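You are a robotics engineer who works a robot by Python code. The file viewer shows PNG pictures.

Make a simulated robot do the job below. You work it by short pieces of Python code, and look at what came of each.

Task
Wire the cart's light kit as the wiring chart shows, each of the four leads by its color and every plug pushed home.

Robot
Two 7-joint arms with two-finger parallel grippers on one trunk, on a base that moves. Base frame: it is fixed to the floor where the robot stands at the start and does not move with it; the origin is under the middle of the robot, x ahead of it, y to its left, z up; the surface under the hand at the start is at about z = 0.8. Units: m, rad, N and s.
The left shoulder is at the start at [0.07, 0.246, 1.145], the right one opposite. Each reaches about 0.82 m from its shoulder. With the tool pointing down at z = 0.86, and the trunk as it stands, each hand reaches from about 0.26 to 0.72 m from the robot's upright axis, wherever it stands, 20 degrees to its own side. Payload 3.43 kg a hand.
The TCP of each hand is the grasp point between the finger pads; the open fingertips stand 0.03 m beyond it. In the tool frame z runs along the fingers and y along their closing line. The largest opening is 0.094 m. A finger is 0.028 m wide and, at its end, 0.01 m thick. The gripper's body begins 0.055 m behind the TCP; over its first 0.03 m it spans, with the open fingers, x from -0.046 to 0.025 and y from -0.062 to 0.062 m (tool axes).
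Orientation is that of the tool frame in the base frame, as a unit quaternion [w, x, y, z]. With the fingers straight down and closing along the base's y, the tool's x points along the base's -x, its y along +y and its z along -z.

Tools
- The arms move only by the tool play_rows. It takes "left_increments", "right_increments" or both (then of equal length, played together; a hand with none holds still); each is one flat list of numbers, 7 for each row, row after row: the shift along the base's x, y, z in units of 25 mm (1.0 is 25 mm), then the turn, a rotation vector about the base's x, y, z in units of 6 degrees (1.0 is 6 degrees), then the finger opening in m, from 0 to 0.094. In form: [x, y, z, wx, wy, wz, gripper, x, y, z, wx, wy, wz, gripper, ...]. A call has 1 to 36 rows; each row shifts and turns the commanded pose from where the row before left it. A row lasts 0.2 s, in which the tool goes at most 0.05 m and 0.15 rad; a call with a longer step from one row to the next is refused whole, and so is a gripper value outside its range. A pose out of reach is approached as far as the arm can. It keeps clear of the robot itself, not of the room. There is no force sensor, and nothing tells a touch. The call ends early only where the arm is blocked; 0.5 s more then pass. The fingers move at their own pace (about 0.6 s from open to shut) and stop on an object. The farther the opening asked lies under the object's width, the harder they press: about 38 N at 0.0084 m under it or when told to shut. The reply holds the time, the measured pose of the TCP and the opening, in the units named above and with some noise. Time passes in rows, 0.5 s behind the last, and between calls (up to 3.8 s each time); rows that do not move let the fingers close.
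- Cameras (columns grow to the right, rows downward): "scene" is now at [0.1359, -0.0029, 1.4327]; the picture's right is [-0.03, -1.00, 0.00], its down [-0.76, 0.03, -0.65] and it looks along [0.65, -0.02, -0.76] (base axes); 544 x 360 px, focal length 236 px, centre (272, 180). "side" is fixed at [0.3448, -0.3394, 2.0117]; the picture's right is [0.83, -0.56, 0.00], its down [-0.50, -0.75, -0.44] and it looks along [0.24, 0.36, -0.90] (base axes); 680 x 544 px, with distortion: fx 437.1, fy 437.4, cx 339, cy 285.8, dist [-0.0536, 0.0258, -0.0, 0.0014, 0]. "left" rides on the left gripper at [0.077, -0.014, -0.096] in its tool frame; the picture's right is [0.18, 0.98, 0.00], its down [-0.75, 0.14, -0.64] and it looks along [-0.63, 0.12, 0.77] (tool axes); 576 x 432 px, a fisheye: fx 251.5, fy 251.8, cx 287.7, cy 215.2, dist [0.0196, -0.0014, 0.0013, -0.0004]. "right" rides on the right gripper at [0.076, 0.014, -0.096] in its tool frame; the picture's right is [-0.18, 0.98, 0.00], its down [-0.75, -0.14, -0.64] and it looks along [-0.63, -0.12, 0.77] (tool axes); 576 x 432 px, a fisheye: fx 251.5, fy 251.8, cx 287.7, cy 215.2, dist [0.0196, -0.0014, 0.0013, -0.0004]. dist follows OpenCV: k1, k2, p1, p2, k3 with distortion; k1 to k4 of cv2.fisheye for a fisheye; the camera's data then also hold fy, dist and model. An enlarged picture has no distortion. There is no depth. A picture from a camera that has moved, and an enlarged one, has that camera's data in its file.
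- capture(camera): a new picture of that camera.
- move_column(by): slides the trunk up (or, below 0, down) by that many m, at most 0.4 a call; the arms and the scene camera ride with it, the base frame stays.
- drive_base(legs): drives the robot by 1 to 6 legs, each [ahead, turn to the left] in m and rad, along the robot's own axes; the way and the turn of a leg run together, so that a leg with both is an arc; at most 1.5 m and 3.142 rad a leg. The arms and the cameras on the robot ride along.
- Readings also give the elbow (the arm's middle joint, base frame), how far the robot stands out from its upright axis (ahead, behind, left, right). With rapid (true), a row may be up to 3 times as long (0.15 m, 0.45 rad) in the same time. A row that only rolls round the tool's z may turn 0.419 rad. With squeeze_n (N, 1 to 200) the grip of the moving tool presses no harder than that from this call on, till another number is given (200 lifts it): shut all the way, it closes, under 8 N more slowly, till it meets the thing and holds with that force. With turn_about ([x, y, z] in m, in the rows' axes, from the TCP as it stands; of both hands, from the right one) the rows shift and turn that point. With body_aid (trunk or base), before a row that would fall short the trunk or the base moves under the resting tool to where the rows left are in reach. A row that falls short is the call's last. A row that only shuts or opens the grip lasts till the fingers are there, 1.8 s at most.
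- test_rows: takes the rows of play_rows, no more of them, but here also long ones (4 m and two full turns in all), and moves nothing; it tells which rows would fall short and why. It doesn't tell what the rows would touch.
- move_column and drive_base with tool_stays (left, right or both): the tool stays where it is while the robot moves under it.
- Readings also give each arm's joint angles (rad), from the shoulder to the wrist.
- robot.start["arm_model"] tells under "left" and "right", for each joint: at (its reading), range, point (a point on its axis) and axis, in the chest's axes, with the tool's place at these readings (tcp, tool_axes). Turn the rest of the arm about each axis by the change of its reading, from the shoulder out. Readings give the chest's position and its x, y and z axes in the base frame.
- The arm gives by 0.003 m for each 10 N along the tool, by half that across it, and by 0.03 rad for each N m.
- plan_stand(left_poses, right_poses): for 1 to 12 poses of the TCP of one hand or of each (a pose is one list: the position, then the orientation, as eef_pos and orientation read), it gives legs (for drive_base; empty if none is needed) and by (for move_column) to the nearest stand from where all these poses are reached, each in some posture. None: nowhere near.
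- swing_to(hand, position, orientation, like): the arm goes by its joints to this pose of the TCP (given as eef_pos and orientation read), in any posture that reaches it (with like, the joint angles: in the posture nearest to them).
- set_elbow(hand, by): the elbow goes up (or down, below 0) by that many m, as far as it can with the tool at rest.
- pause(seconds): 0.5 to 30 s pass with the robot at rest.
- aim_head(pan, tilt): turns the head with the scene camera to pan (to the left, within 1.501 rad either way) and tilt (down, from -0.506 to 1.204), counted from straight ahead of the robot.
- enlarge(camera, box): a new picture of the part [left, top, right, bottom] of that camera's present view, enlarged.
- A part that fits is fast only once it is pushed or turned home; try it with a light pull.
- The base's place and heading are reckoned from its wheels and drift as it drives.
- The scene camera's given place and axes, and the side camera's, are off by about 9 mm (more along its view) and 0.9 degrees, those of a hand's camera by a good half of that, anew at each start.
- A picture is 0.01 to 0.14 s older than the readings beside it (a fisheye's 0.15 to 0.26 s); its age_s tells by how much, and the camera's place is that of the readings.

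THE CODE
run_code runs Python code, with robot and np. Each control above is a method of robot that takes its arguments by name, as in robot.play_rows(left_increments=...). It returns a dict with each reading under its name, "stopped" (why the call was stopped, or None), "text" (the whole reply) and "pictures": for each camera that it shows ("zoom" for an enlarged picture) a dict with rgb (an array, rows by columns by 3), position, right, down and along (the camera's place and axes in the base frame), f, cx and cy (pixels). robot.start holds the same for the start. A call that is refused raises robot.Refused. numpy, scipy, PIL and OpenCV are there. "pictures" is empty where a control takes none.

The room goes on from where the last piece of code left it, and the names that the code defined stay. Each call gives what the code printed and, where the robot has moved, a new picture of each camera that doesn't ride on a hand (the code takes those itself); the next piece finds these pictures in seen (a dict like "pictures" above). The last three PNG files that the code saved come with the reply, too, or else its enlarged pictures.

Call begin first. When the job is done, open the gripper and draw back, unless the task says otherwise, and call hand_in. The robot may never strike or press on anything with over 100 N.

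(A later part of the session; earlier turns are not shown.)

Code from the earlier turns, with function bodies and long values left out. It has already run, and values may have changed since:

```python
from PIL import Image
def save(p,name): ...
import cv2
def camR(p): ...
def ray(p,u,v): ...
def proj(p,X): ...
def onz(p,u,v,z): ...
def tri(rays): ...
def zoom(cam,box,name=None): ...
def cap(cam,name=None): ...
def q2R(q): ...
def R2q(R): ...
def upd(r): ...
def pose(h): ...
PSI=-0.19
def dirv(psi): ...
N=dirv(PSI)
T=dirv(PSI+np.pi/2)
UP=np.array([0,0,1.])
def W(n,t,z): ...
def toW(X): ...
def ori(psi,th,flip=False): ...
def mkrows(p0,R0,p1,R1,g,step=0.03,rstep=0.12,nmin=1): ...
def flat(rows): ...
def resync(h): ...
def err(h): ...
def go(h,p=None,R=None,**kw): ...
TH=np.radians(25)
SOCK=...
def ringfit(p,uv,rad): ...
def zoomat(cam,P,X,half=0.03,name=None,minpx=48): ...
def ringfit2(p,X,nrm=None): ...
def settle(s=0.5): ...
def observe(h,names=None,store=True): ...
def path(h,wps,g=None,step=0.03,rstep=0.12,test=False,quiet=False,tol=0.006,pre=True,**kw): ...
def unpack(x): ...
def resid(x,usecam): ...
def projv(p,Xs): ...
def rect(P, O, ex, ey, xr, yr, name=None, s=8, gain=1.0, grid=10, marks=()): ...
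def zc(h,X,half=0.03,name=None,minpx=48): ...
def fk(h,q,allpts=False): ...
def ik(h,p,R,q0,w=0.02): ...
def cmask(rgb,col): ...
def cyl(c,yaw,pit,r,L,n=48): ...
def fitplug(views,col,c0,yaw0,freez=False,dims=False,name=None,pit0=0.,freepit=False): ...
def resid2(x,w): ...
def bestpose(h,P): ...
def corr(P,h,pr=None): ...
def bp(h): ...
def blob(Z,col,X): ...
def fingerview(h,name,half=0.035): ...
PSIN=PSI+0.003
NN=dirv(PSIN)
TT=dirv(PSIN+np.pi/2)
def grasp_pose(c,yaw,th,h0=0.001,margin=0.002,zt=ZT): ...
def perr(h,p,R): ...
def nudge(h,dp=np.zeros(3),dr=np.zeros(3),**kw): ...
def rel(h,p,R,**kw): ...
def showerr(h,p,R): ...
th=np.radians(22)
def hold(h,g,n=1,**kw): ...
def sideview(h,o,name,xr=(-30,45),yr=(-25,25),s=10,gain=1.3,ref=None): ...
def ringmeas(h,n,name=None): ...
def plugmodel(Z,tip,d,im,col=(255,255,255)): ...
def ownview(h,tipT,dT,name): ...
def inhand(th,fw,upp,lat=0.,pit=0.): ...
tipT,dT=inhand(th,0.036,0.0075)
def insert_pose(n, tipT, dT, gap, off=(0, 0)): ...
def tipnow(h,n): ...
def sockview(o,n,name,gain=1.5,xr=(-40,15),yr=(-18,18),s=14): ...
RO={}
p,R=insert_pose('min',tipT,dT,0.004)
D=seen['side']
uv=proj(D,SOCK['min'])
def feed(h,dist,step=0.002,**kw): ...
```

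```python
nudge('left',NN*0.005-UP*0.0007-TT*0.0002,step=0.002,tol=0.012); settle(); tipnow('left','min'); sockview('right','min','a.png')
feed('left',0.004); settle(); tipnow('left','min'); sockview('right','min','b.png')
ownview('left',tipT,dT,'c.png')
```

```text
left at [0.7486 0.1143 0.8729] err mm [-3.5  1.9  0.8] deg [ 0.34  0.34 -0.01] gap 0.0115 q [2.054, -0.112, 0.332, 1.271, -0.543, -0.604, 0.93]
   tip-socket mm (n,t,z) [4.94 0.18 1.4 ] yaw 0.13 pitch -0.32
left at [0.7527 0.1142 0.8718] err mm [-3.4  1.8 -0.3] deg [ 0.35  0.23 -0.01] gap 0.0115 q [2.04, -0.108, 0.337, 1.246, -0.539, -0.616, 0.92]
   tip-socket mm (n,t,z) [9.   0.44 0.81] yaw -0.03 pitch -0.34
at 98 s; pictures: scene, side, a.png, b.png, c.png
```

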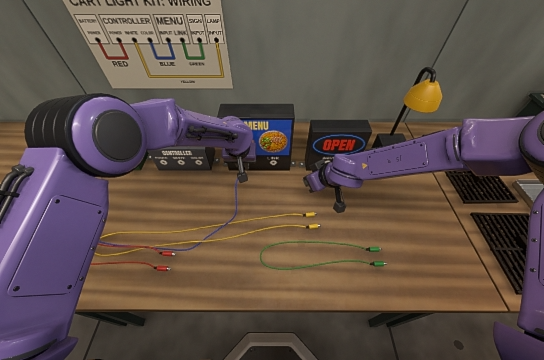

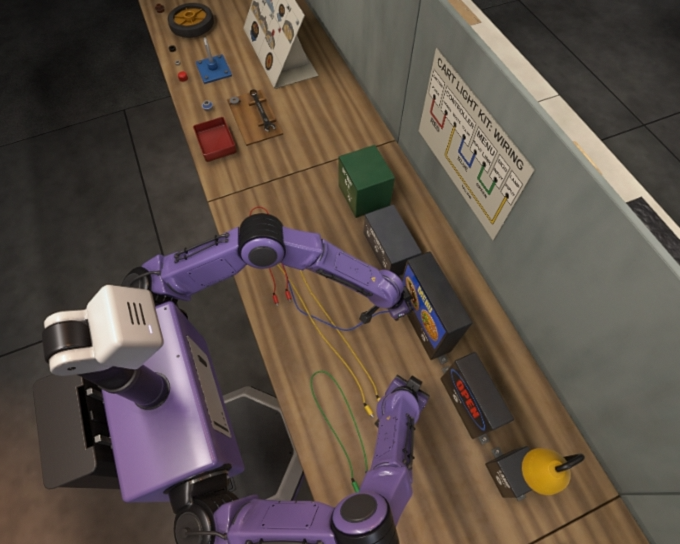

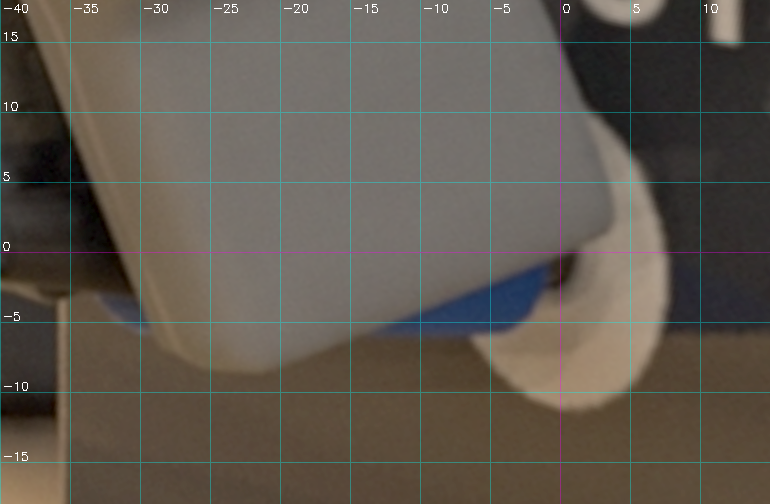

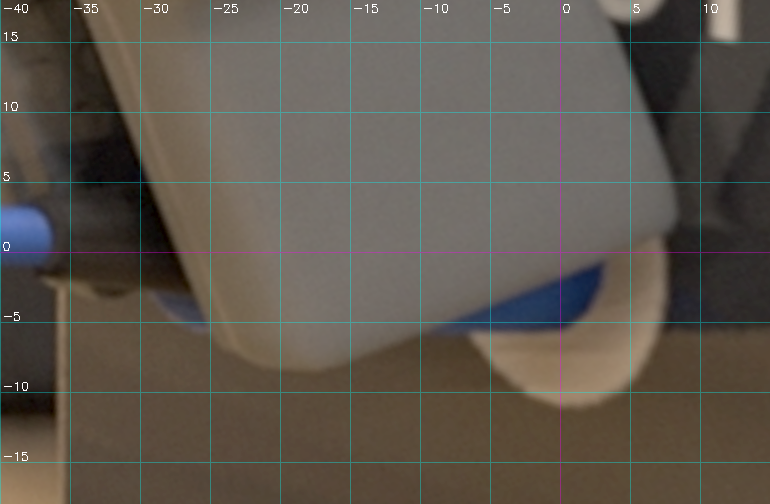

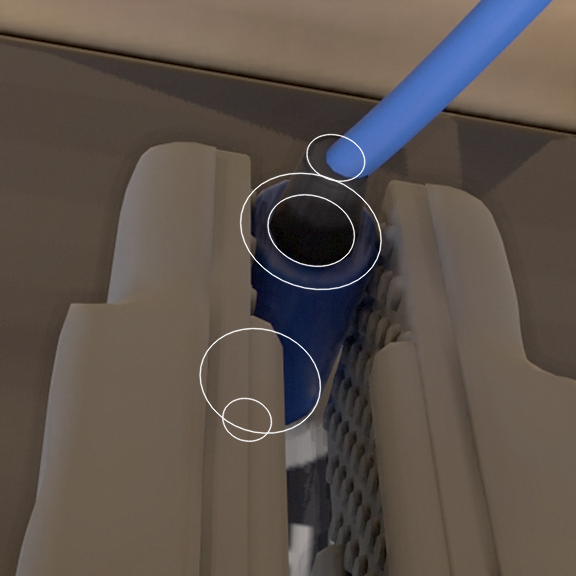

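```python
feed('left',0.003); settle(); tipnow('left','min'); sockview('right','min','a.png')
feed('left',0.0015); settle(); tipnow('left','min'); sockview('right','min','b.png')
ownview('left',tipT,dT,'c.png')
```

```text
left at [0.7528 0.1142 0.8719] err mm [-6.3  1.8 -0.2] deg [0.4  0.7  0.13] gap 0.0115 q [2.035, -0.106, 0.342, 1.236, -0.532, -0.63, 0.916]
   tip-socket mm (n,t,z) [9.25 0.74 0.59] yaw 0.02 pitch -0.75
left at [0.7529 0.1142 0.8719] err mm [-7.7  1.8 -0.2] deg [0.42 0.69 0.  ] gap 0.0115 q [2.03, -0.105, 0.344, 1.229, -0.531, -0.635, 0.913]
   tip-socket mm (n,t,z) [9.19 0.68 0.44] yaw -0.04 pitch -0.85
at 100 s; pictures: scene, side, a.png, b.png, c.png
```

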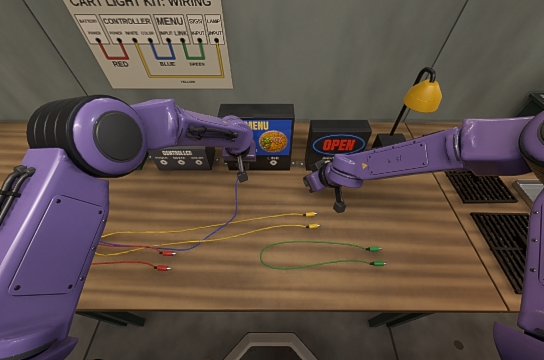

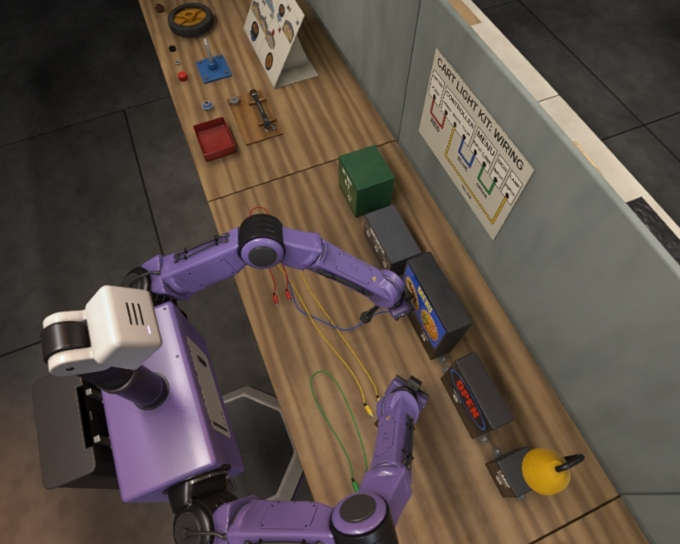

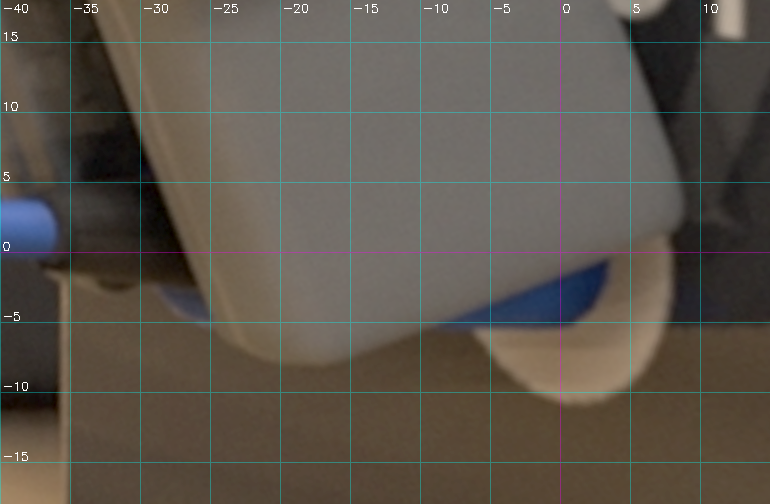

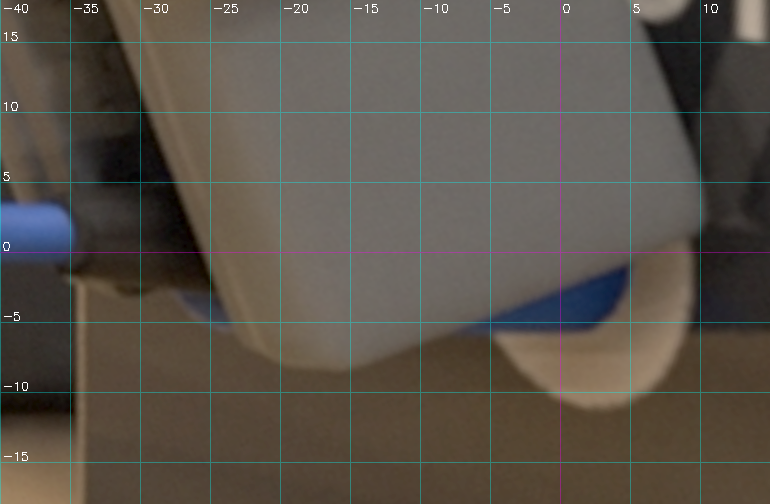

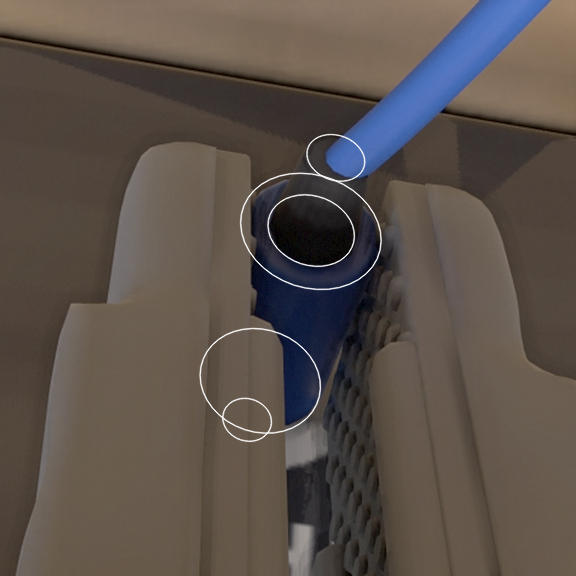

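```python
feed('left',-0.007); tipnow('left','min')
hold('left',0.026,2)
nudge('left',-NN*0.012+UP*0.012,step=0.006); settle()
sockview('right','min','a.png')
D=seen['side']; uv=proj(D,SOCK['min']); zoom('side',[uv[0]-50,uv[1]-40,uv[0]+50,uv[1]+40],'c.png')
ownview('left',tipT,dT,'b.png')
```

```text
left at [0.7527 0.1142 0.8717] err mm [-0.9  1.8 -0.4] deg [ 0.26  0.22 -0.14] gap 0.0115 q [2.047, -0.11, 0.333, 1.257, -0.539, -0.607, 0.922]
   tip-socket mm (n,t,z) [ 9.39 -0.63  0.96] yaw -0.05 pitch -0.27
left gap 0.0254
left at [0.7431 0.1144 0.8831] err mm [ 1.5  2.  -1. ] deg [0.22 0.21 0.08] gap 0.0256 q [2.105, -0.096, 0.349, 1.326, -0.567, -0.604, 0.956]
at 103 s; pictures: scene, side, a.png, c.png, b.png
```

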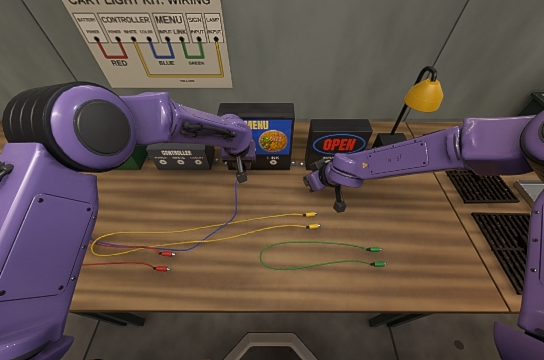

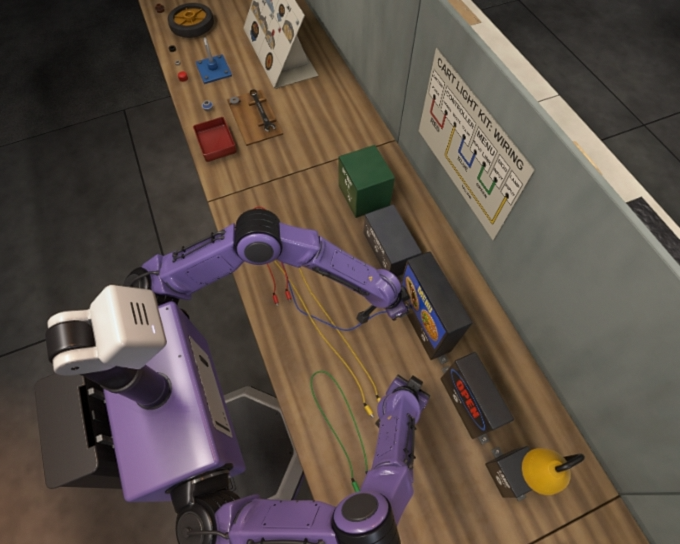

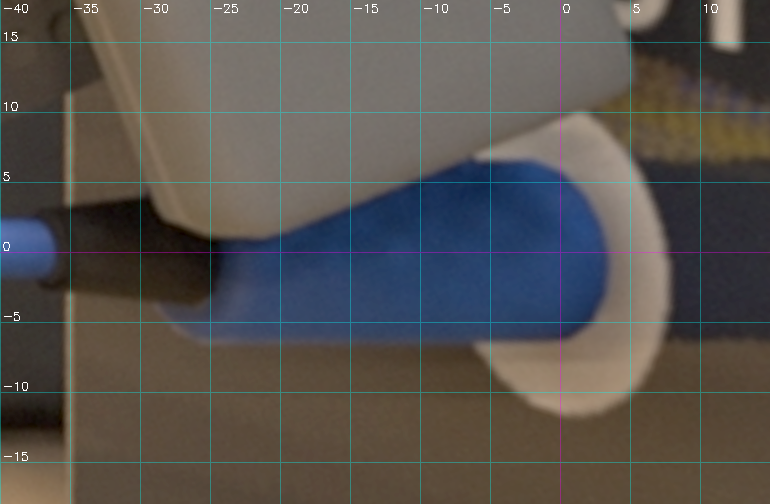

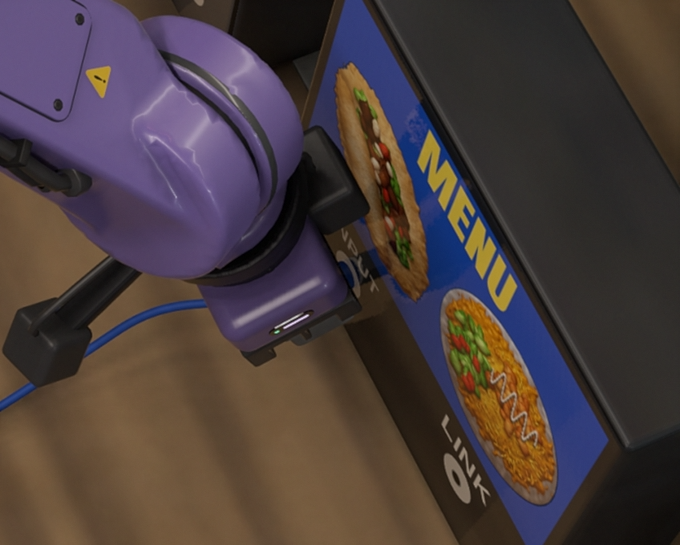

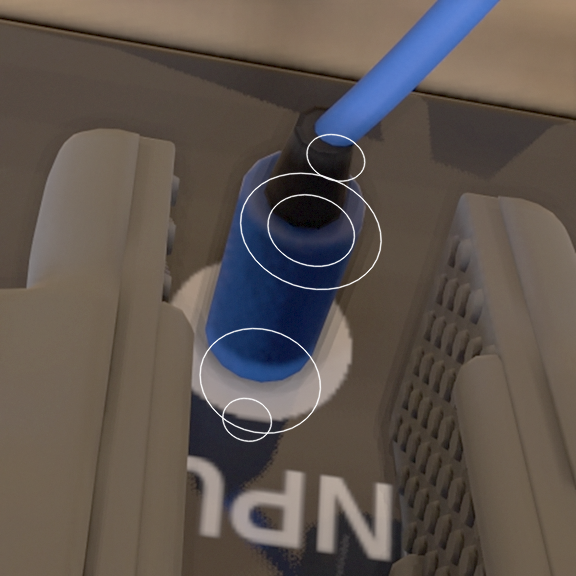

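```python
def gapmeas(o,n,name=None,col='blue'):
    (im,raw),Z=sockview(o,n,name,xr=(-40,15),yr=(-18,18),s=14)
    return Z
tipT,dT=inhand(th,0.041,0.010)
p,R=insert_pose('min',tipT,dT,-0.0093); rel('left',p,R,step=0.005); settle(); tipnow('left','min')
dp,dr=perr('left',p,R)
if np.linalg.norm(dp)>0.001: nudge('left',dp*0.8); settle(); tipnow('left','min')
hold('left',0.0,2); settle(); tipnow('left','min'); sockview('right','min','a.png')
feed('left',0.005); settle(); tipnow('left','min'); sockview('right','min','b.png')
ownview('left',tipT,dT,'c.png')
```

```text
left at [0.7486 0.1119 0.8679] err mm [ 3.2 -0.3 -1.4] deg [ 0.13 -0.    0.1 ] gap 0.0256 q [2.063, -0.106, 0.335, 1.297, -0.578, -0.572, 0.953]
   tip-socket mm (n,t,z) [ 9.54 -2.6   0.25] yaw 0.08 pitch 0.2
left at [0.746  0.1143 0.8676] err mm [ 0.8 -0.  -1.7] deg [ 0.13 -0.    0.1 ] gap 0.0256 q [2.065, -0.103, 0.333, 1.302, -0.579, -0.567, 0.949]
   tip-socket mm (n,t,z) [ 8.05  0.02 -0.21] yaw 0.04 pitch 0.22
left gap 0.0119
   tip-socket mm (n,t,z) [ 7.83 -0.3   0.1 ] yaw -0.1 pitch -0.03
left at [0.7473 0.114  0.8678] err mm [-3.  -0.3 -1.5] deg [ 0.01  0.57 -0.14] gap 0.0119 q [2.053, -0.094, 0.344, 1.285, -0.569, -0.592, 0.932]
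   tip-socket mm (n,t,z) [8.6  0.15 0.14] yaw -0.3 pitch -0.35
at 109 s; pictures: scene, side, a.png, b.png, c.png
```

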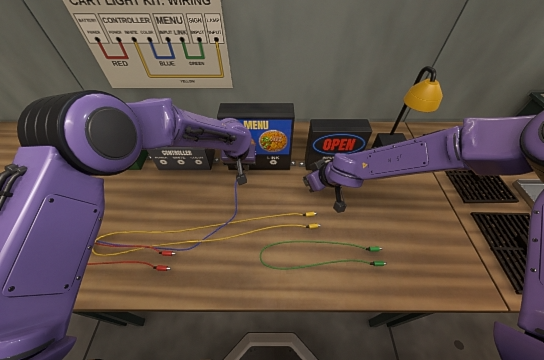

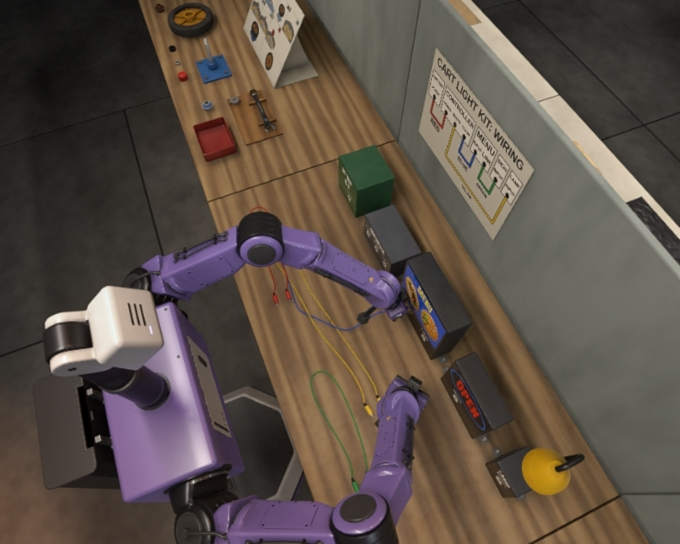

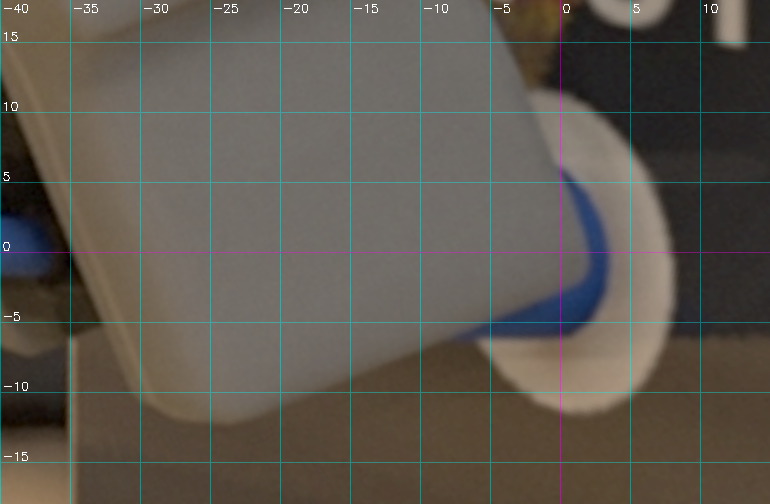

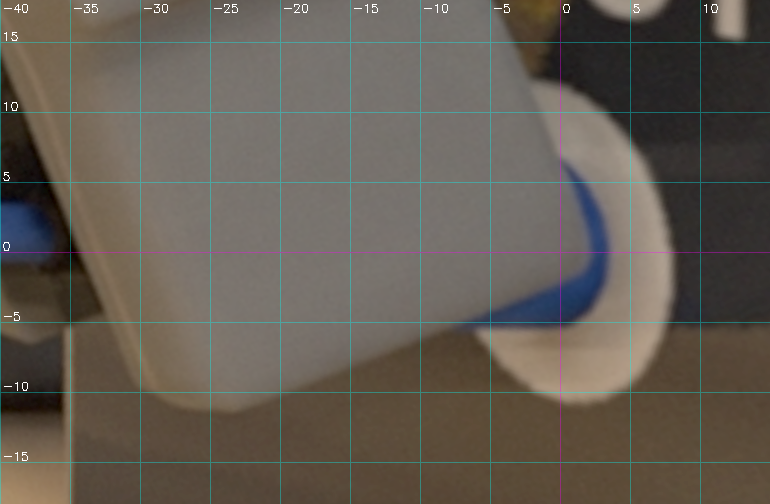

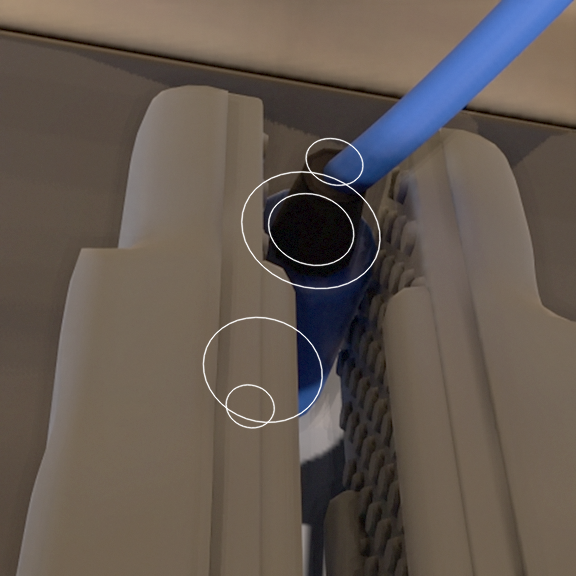

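```python
def edgegap(o,n,col,name=None):
    X=SOCK[n]; Z=zc(o,X-NN*0.012,0.03)
    sg=np.sign((X-Z['position'])@TT)
    im,raw=rect(Z,X,NN,UP,(-40,20),(-18,18),name,s=14,gain=1.5,grid=5)
    m=cmask(raw,col)>0; g=cv2.GaussianBlur(raw.min(2).astype(np.float32),(0,0),1.5)
    sub=g[:,35*14:]; w=(g>0.5*(np.percentile(sub,20)+np.percentile(sub,97)))&~m
    w[:,:38*14]=False; w[:7*14]=False; w[-7*14:]=False; m[:11*14]=False; m[-11*14:]=False
    nn,lab,st,cen=cv2.connectedComponentsWithStats(w.astype(np.uint8)); w=lab==1+np.argmax(st[1:,4])
    e1=np.nonzero(w.any(0))[0].max()/14-40; e2=np.nonzero(m.sum(0)>4)[0].max()/14-40
    v=X-Z['position']; k=np.hypot(v@NN/(v@TT),0)
    print('   ring edge %.2f plug edge %.2f diff %.2f flush %.2f -> gap %.2f'%(e1,e2,e1-e2,4.5*k,e1-e2-4.5*k))
edgegap('right','min','blue')
feed('left',0.004); settle(); tipnow('left','min'); edgegap('right','min','blue','a.png')
feed('left',-0.0085); settle(); tipnow('left','min'); edgegap('right','min','blue')
feed('left',-0.0015); settle(); tipnow('left','min'); edgegap('right','min','blue','b.png')
```

```text
ring edge 8.21 plug edge 3.64 diff 4.57 flush 3.35 -> gap 1.22
left at [0.7475 0.1139 0.868 ] err mm [-6.7 -0.4 -1.3] deg [-0.01  1.02 -0.26] gap 0.0119 q [2.044, -0.087, 0.353, 1.269, -0.56, -0.611, 0.923]
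   tip-socket mm (n,t,z) [ 7.79 -0.69  0.63] yaw -0.34 pitch -0.81
   ring edge 8.50 plug edge 3.93 diff 4.57 flush 3.35 -> gap 1.22
left at [0.7472 0.1139 0.8675] err mm [ 1.5 -0.4 -1.8] deg [ 0.03  0.32 -0.15] gap 0.0119 q [2.066, -0.099, 0.335, 1.307, -0.574, -0.567, 0.937]
   tip-socket mm (n,t,z) [ 8.31 -0.63 -0.22] yaw -0.23 pitch 0.12
   ring edge 8.43 plug edge 3.86 diff 4.57 flush 3.31 -> gap 1.26
left at [0.7472 0.114  0.8674] err mm [ 2.9 -0.3 -1.9] deg [ 0.03  0.1  -0.03] gap 0.0119 q [2.068, -0.099, 0.333, 1.309, -0.578, -0.562, 0.939]
   tip-socket mm (n,t,z) [ 8.1  -0.07  0.03] yaw -0.24 pitch 0.16
   ring edge 8.50 plug edge 4.00 diff 4.50 flush 3.30 -> gap 1.20
at 113 s; pictures: scene, side, a.png, b.png
```

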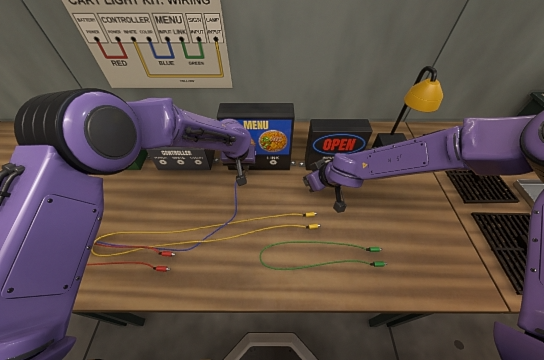

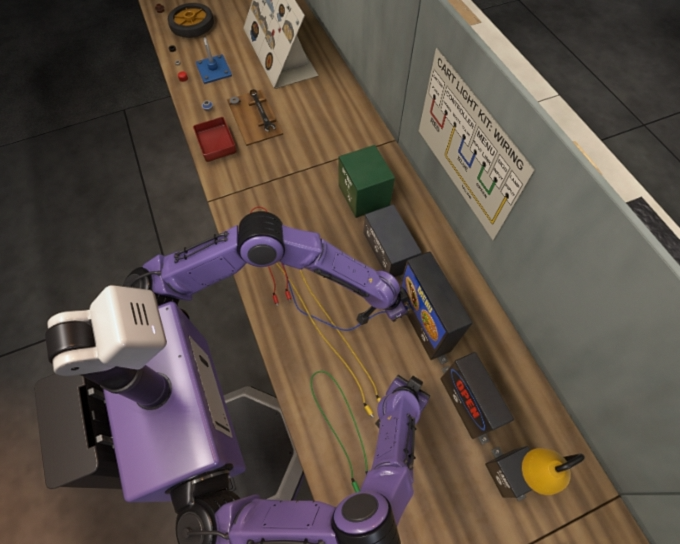

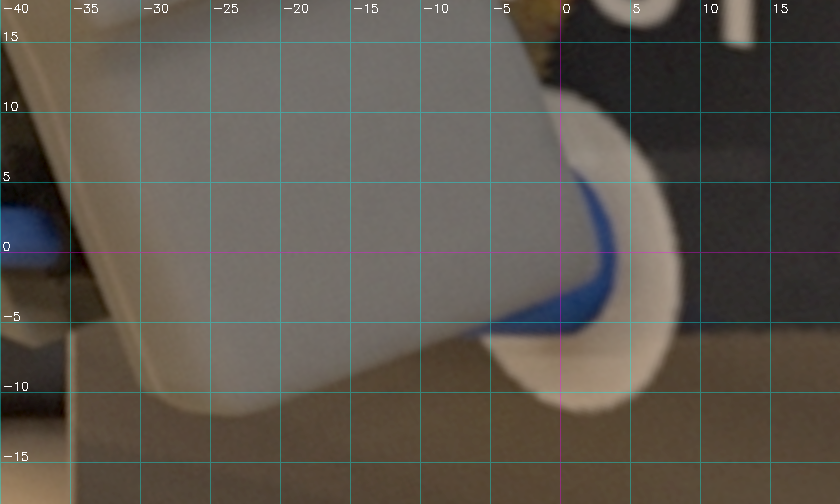

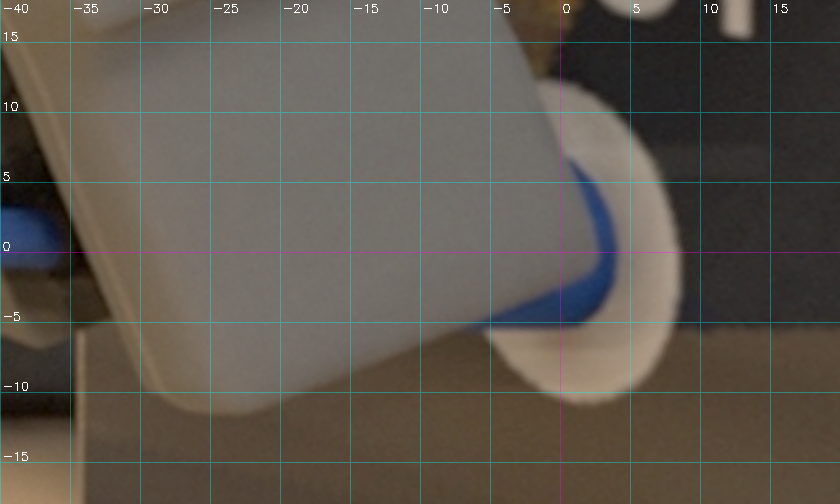

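```python
feed('left',0.002); hold('left',0.028,2)
nudge('left',-NN*0.02+UP*0.03,step=0.01); settle(); edgegap('right','min','blue','c.png')
go('right',W(0.60,-0.12,0.95),ori(PSI+np.radians(10),TH))
path('left',[(W(0.66,0.2,0.95),ori(PSI,th)),(W(0.53,0.33,0.94),ori(PSI-np.radians(30),np.radians(5)))])
settle(); P=corr(cap('left','a.png'),'left')
r1=W(0.478,0.315,0.8065); Z1=zc('left',r1,0.05,'b.png')
```

```text
left at [0.7472 0.1139 0.8674] err mm [ 1.  -0.4 -1.9] deg [ 0.03  0.1  -0.03] gap 0.0119 q [2.066, -0.101, 0.333, 1.306, -0.576, -0.565, 0.939]
left gap 0.028
left at [0.7272 0.1155 0.8969] err mm [ 0.9  1.3 -2.4] deg [ 0.03  0.1  -0.03] gap 0.028 q [2.192, -0.094, 0.339, 1.438, -0.564, -0.553, 0.956]
   ring edge 8.50 plug edge 16.50 diff -8.00 flush 3.31 -> gap -11.31
right at [ 0.5994 -0.1218  0.9512] err mm [-0.6 -1.8  1.2] deg [ 0.17 -0.04 -0.37] gap 0.0 q [2.466, 0.466, 0.541, 2.131, 1.377, 0.712, -2.033]
left at [0.5307 0.3315 0.9386] err mm [ 0.7  1.5 -1.4] deg [ 0.01 -0.13 -0.12] gap 0.028 q [2.772, 0.681, 0.04, 2.159, -0.747, -0.848, 0.234]
at 121 s; pictures: scene, side, c.png, a.png, b.png
```

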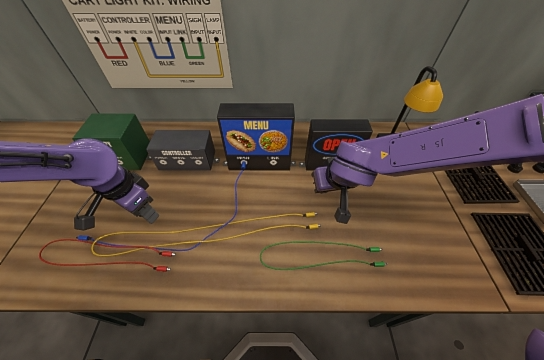

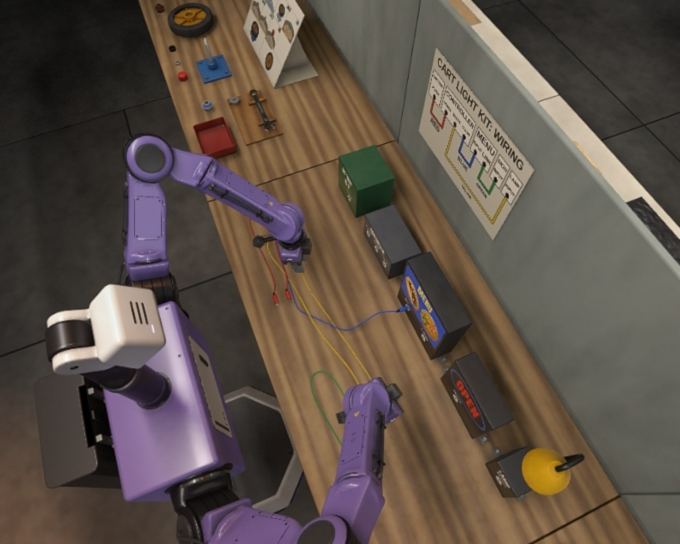

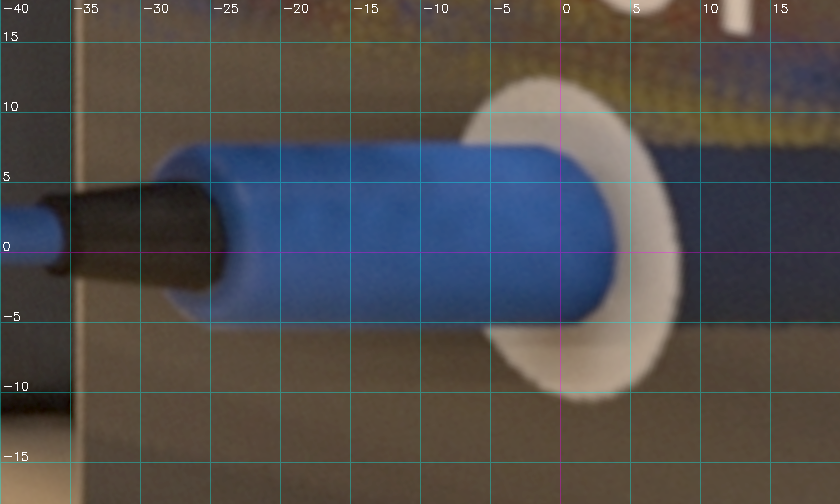

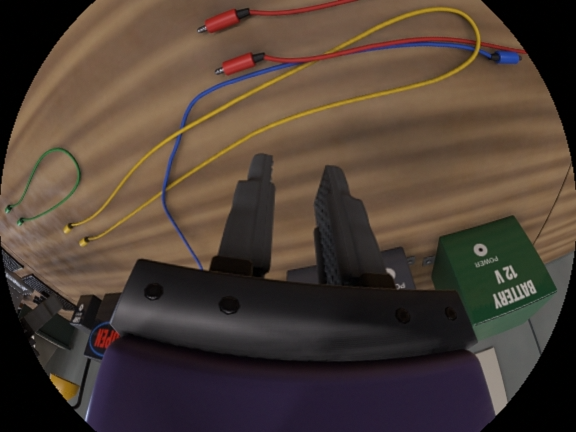

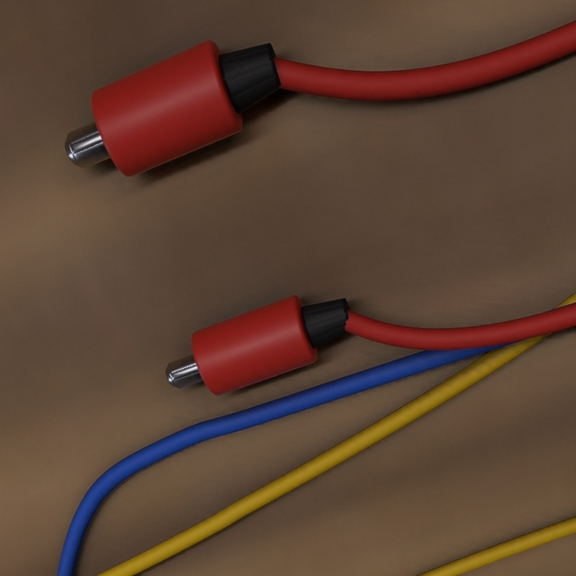

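```python
fit=fitplug([Z1],'red',r1,PSI-np.pi/2,name='a.png')
Z2=zc('left',fit[0],0.07)
rect(Z2,W(0,0,0.802)+fit[0]*[1,1,0],-T,N,(-60,60),(-55,55),'b.png',s=6,gain=1.4)
```

```text
red centre [0.4735 0.3024 0.8065] yaw -93.7 pit 0.0 r 0.0065 L 0.026 rms [0.21]
at 121 s; pictures: a.png, b.png
```

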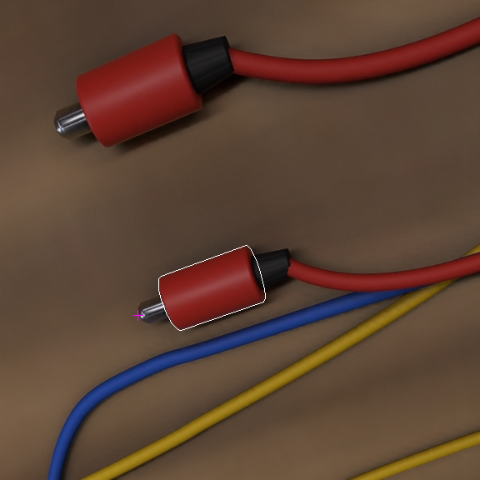

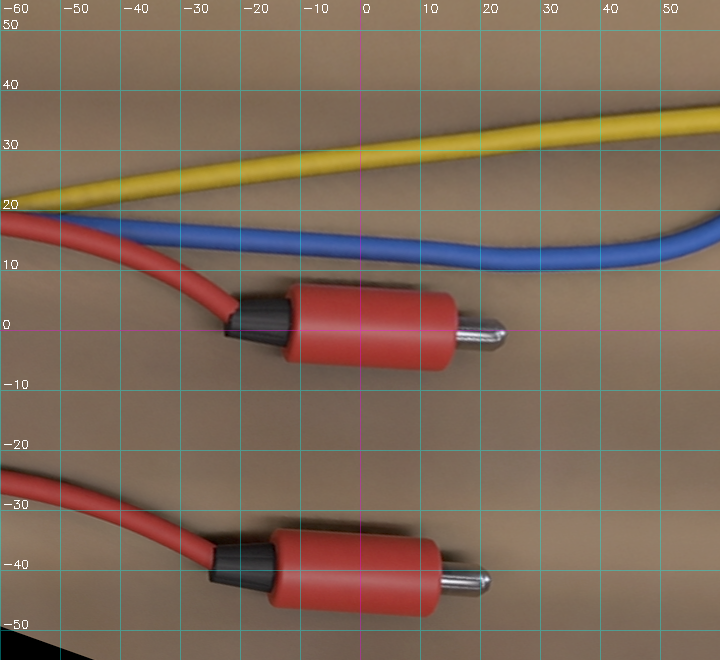

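```python
c=fit[0].copy(); yaw=fit[1]
Rv=ori(PSI-np.pi/2,np.radians(8))
def tip_at(X,R): return X-R@np.array([0.014,0,0.03])   # rear fingertip corner at X
K=c*[1,1,0]-T*0.031-N*0.014+UP*0.801
go('left',tip_at(K+UP*0.04,Rv),Rv,g=0.02); settle()
rel('left',tip_at(K+UP*0.008,Rv),Rv,step=0.01); settle(); showerr('left',tip_at(K,Rv),Rv)
cap('left','a.png')
```

```text
left at [0.4601 0.2623 0.8728] err mm [0.6 0.6 0.1] deg [-0.07  0.13  0.06] gap 0.0195 q [2.538, 0.857, 0.201, 2.346, -1.127, -0.812, -0.424]
left at [0.4595 0.2611 0.84  ] err mm [ 1.9  0.1 -1.3] deg [-0.24  0.26  0.22] gap 0.0195 q [2.41, 0.826, 0.216, 2.311, -1.253, -0.723, -0.379]
   left to go mm [-0.6  0.5 -7.7] deg [ 0.1  -0.13 -0.08]
at 125 s; pictures: scene, side, a.png
```

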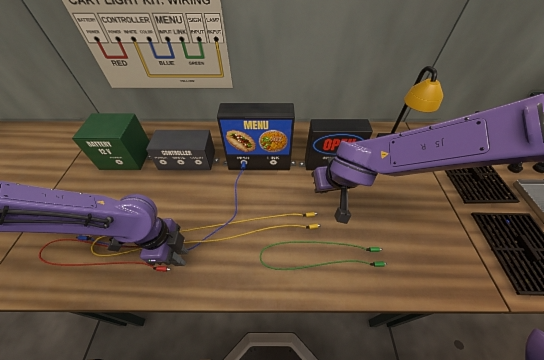

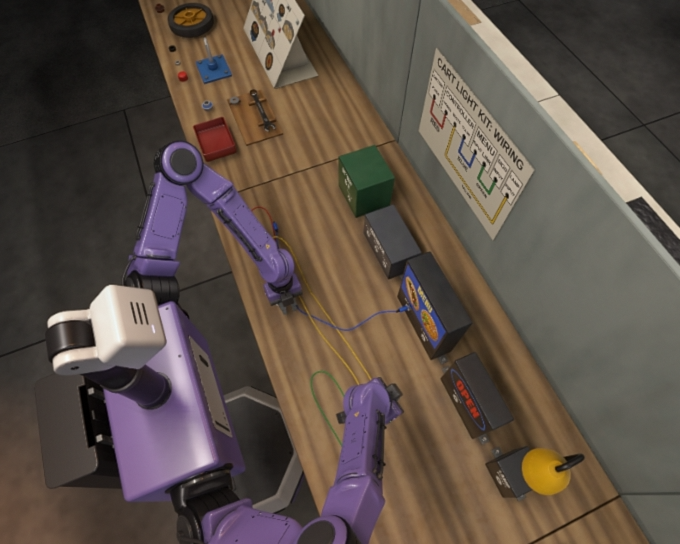

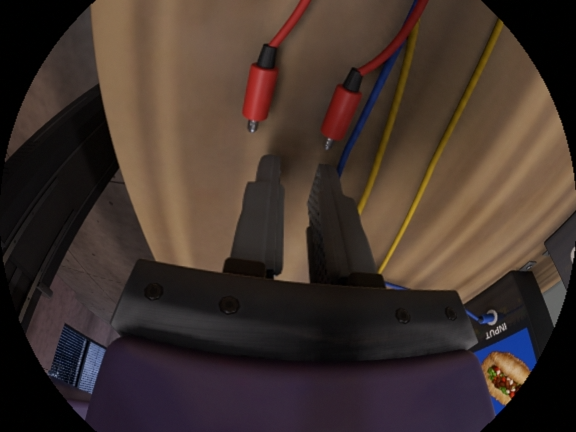

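```python
rel('left',tip_at(K,Rv),Rv,step=0.005)
nudge('left',N*0.028,step=0.007); cap('left','a.png')
nudge('left',-N*0.004+UP*0.03,step=0.01)
th=np.radians(16)
gp,gR=grasp_pose(c,yaw,th,margin=0.004)
go('left',gp+UP*0.03,gR,g=0.024); settle()
Z=zc('left',c,0.045); fit=fitplug([Z],'red',c,yaw,name='b.png')
rect(Z,W(0,0,0.802)+fit[0]*[1,1,0],-T,N,(-50,50),(-50,50),'c.png',s=6,gain=1.4)
```

```text
left at [0.4588 0.2612 0.8325] err mm [ 1.9 -0.4 -1.1] deg [-0.06 -0.02 -0.16] gap 0.0195 q [2.382, 0.81, 0.213, 2.306, -1.302, -0.695, -0.356]
left at [0.487  0.2613 0.8333] err mm [ 2.1 -0.3 -0.3] deg [ 0.03 -0.1  -0.15] gap 0.0195 q [2.321, 0.801, 0.291, 2.21, -1.201, -0.737, -0.431]
left at [0.4834 0.2606 0.8622] err mm [ 2.5 -1.  -1.4] deg [-0.06 -0.02 -0.16] gap 0.0195 q [2.436, 0.827, 0.269, 2.257, -1.117, -0.801, -0.45]
left at [0.4779 0.3151 0.8635] err mm [ 3.5  0.1 -0.2] deg [-0.21 -0.29 -0.24] gap 0.0239 q [2.639, 1.178, 0.052, 2.206, -1.009, -0.962, -0.827]
red centre [0.4756 0.3023 0.8065] yaw -94.2 pit 0.0 r 0.0065 L 0.026 rms [0.44]
at 130 s; pictures: scene, side, a.png, b.png, c.png
```

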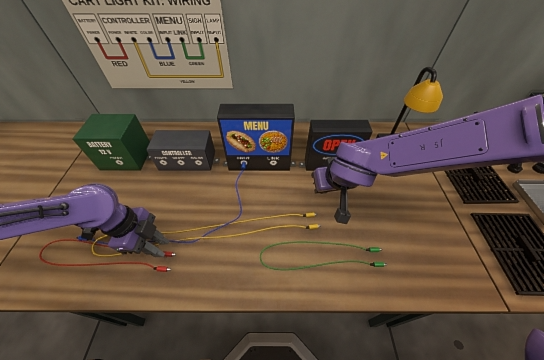

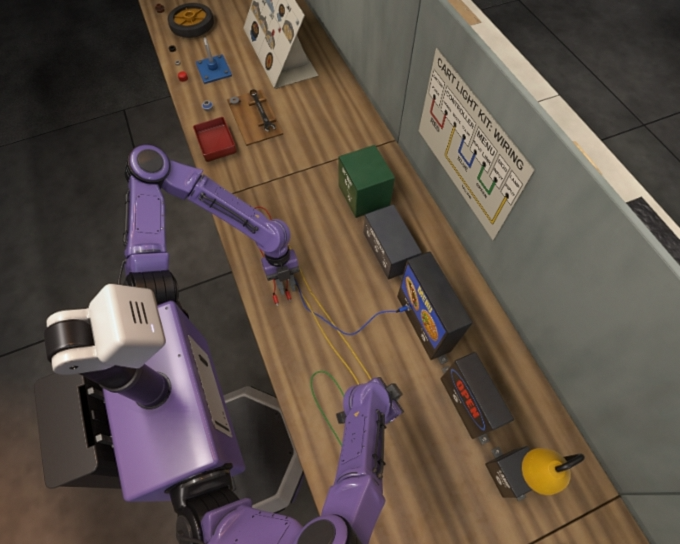

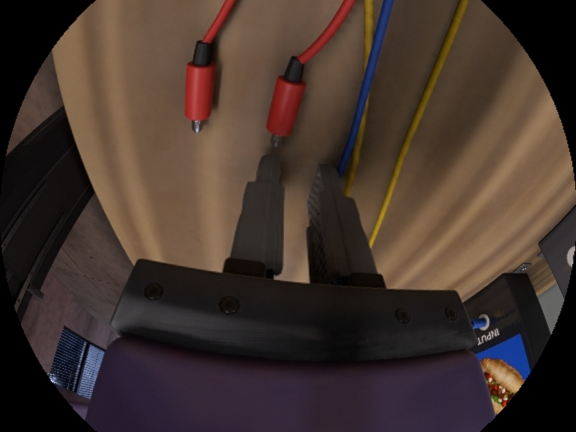

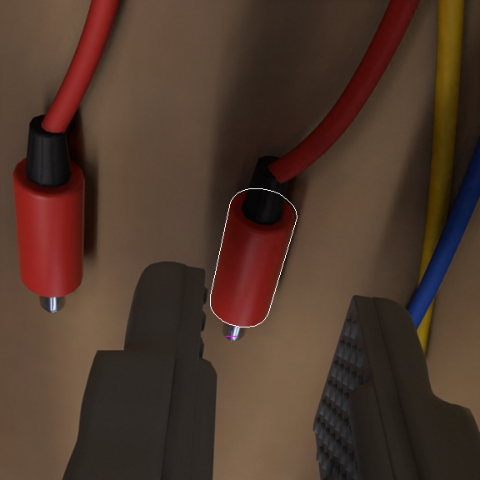

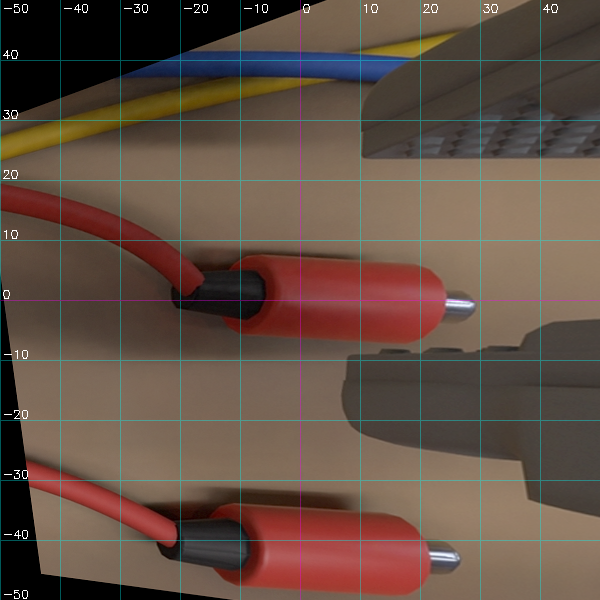

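```python
def onn(P,u,v,n=0.778):
    o,d=ray(P,u,v); return toW(o+d*(n-o@N)/(d@N))
S=seen['scene']
for nm,uv in [('bat top',(76,141)),('bat top r',(133,141)),('ctrl top',(147,147)),('ctrl top r',(208,147)),('menu',(219,117)),('sign',(311,133)),('cwhite ring',(181,163)),('link',(273,162))]: print(nm,onn(S,*uv))
def descend(h,col,c,yaw,th,margin,name='a.png',h0=0.001):
    gp,gR=grasp_pose(c,yaw,th,margin=margin,h0=h0)
    rel(h,gp+UP*0.006,gR,step=0.01); settle(); showerr(h,gp,gR)
    Z=zc(h,c,0.03); f=fitplug([Z],col,c,yaw,name=name)
    p,R=Z['tool']
    gp,gR=grasp_pose(f[0],f[1],th,margin=margin,h0=h0)
    dp,dr=perr(h,gp,gR); nudge(h,dp,dr*0.5,step=0.004); settle(); showerr(h,gp,gR)
    Z=zc(h,c,0.03); f=fitplug([Z],col,f[0],f[1]); p,R=Z['tool']
    v=f[0]+dirv(f[1])*0.023-(p+R@[0.014,0,0.03]); d=dirv(f[1])
    print('   pin tip from rear corner: fw %.1f up %.1f lat %.1f'%(v@d*1000,v[2]*1000,v@R[:,1]*1000))
    return v@d,v[2],v@R[:,1],d
fw,upp,lat,d=descend('left','red',fit[0],fit[1],th,0.004)
```

```text
bat top [0.778  0.6244 0.9369]
bat top r [0.778  0.449  0.9376]
ctrl top [0.778  0.4165 0.9126]
ctrl top r [0.778  0.2244 0.9135]
menu [0.778  0.1698 1.0272]
sign [ 0.778  -0.0911  0.9714]
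cwhite ring [0.778  0.3319 0.8387]
link [0.778  0.0202 0.8453]
left at [0.4755 0.3155 0.8383] err mm [ 3.   0.7 -1.5] deg [-0.03 -0.07 -0.2 ] gap 0.0239 q [2.515, 1.166, 0.106, 2.18, -1.054, -0.908, -0.841]
   left to go mm [ 1.1 -0.6 -5. ] deg [ 0.02 -0.27  0.16]
red centre [0.4752 0.303  0.8065] yaw -94.1 pit 0.0 r 0.0065 L 0.026 rms [0.27]
left at [0.4752 0.314  0.8341] err mm [ 1.9 -0.8 -0.7] deg [-0.13  0.12 -0.49] gap 0.0239 q [2.484, 1.159, 0.124, 2.171, -1.059, -0.892, -0.85]
   left to go mm [-0.1  1.8 -0.6] deg [ 0.14 -0.34  0.23]
red centre [0.4751 0.3013 0.8065] yaw -93.7 pit 0.0 r 0.0065 L 0.026 rms [0.27]
   pin tip from rear corner: fw 40.6 up 4.9 lat 0.2
at 133 s; pictures: scene, side, a.png
```

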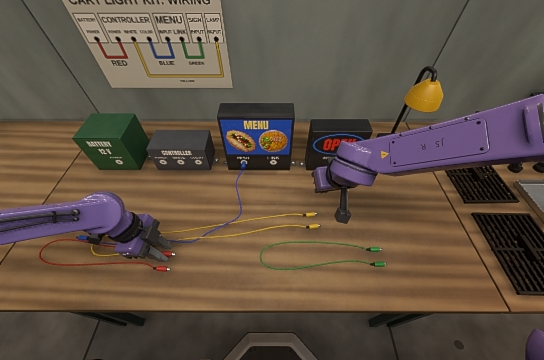

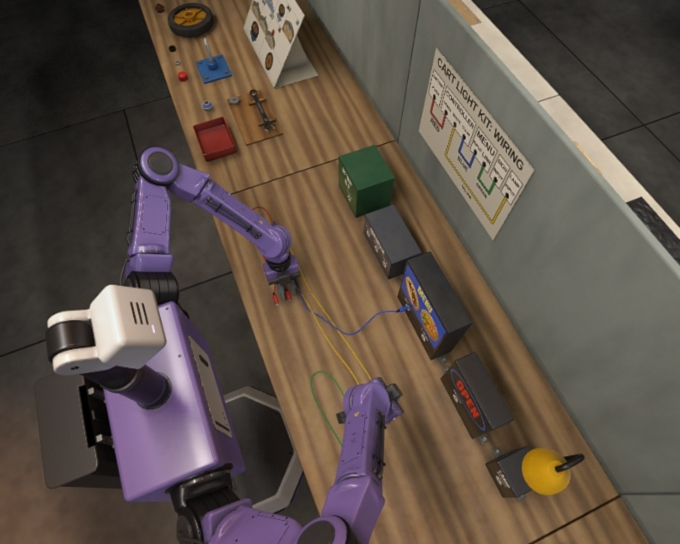

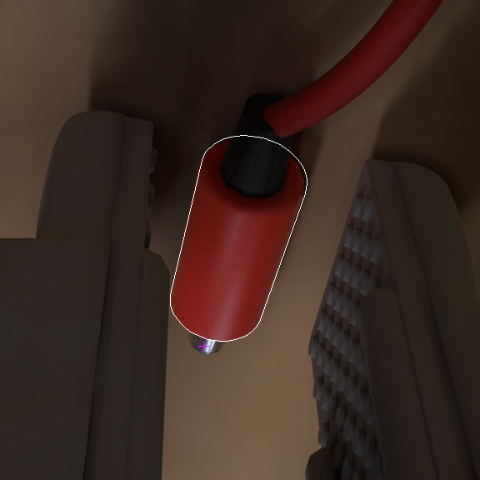

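```python
nudge('left',-UP*0.001)
hold('left',0.0,3,squeeze_n=30)
nudge('left',UP*0.045,step=0.01)
tipT,dT=inhand(th,0.0405,0.0058)
ownview('left',tipT,dT,'a.png')
p,R=insert_pose('cpow',tipT,dT,0.04,off=(0.035,0.003))
path('left',[(W(0.55,0.36,0.89),ori(PSI-np.radians(55),th)),(W(0.64,0.41,0.885),ori(PSI-np.radians(15),th)),(p,R)],step=0.02,rstep=0.1)
go('right',W(0.68,0.17,0.93),ori(PSI+np.radians(40),np.radians(35)),test=True)
go('right',W(0.685,0.2,0.88),ori(PSI+np.radians(50),np.radians(35)),test=True)
settle(); ringmeas('left','cpow','b.png')
```

```text
left at [0.4752 0.3144 0.8325] err mm [ 2.  -0.4 -1.3] deg [-0.14  0.3  -0.35] gap 0.0239 q [2.477, 1.157, 0.126, 2.169, -1.061, -0.888, -0.85]
left gap 0.0116
left at [0.476  0.3158 0.8782] err mm [ 2.8  1.  -0.6] deg [-0.04  0.26 -0.09] gap 0.0116 q [2.73, 1.171, 0.016, 2.224, -0.942, -1.021, -0.82]
left at [0.7034 0.4224 0.8721] err mm [ 1.7 -2.1 -2.6] deg [ 0.05 -0.27 -0.17] gap 0.0116 q [2.187, 0.634, 0.209, 1.442, -0.632, -0.66, 0.337]
TEST right every row is in reach
TEST right every row is in reach
left cpow ring off mm [ 0.   -1.15  0.47] r 11.05
at 141 s; pictures: scene, side, a.png, b.png
```

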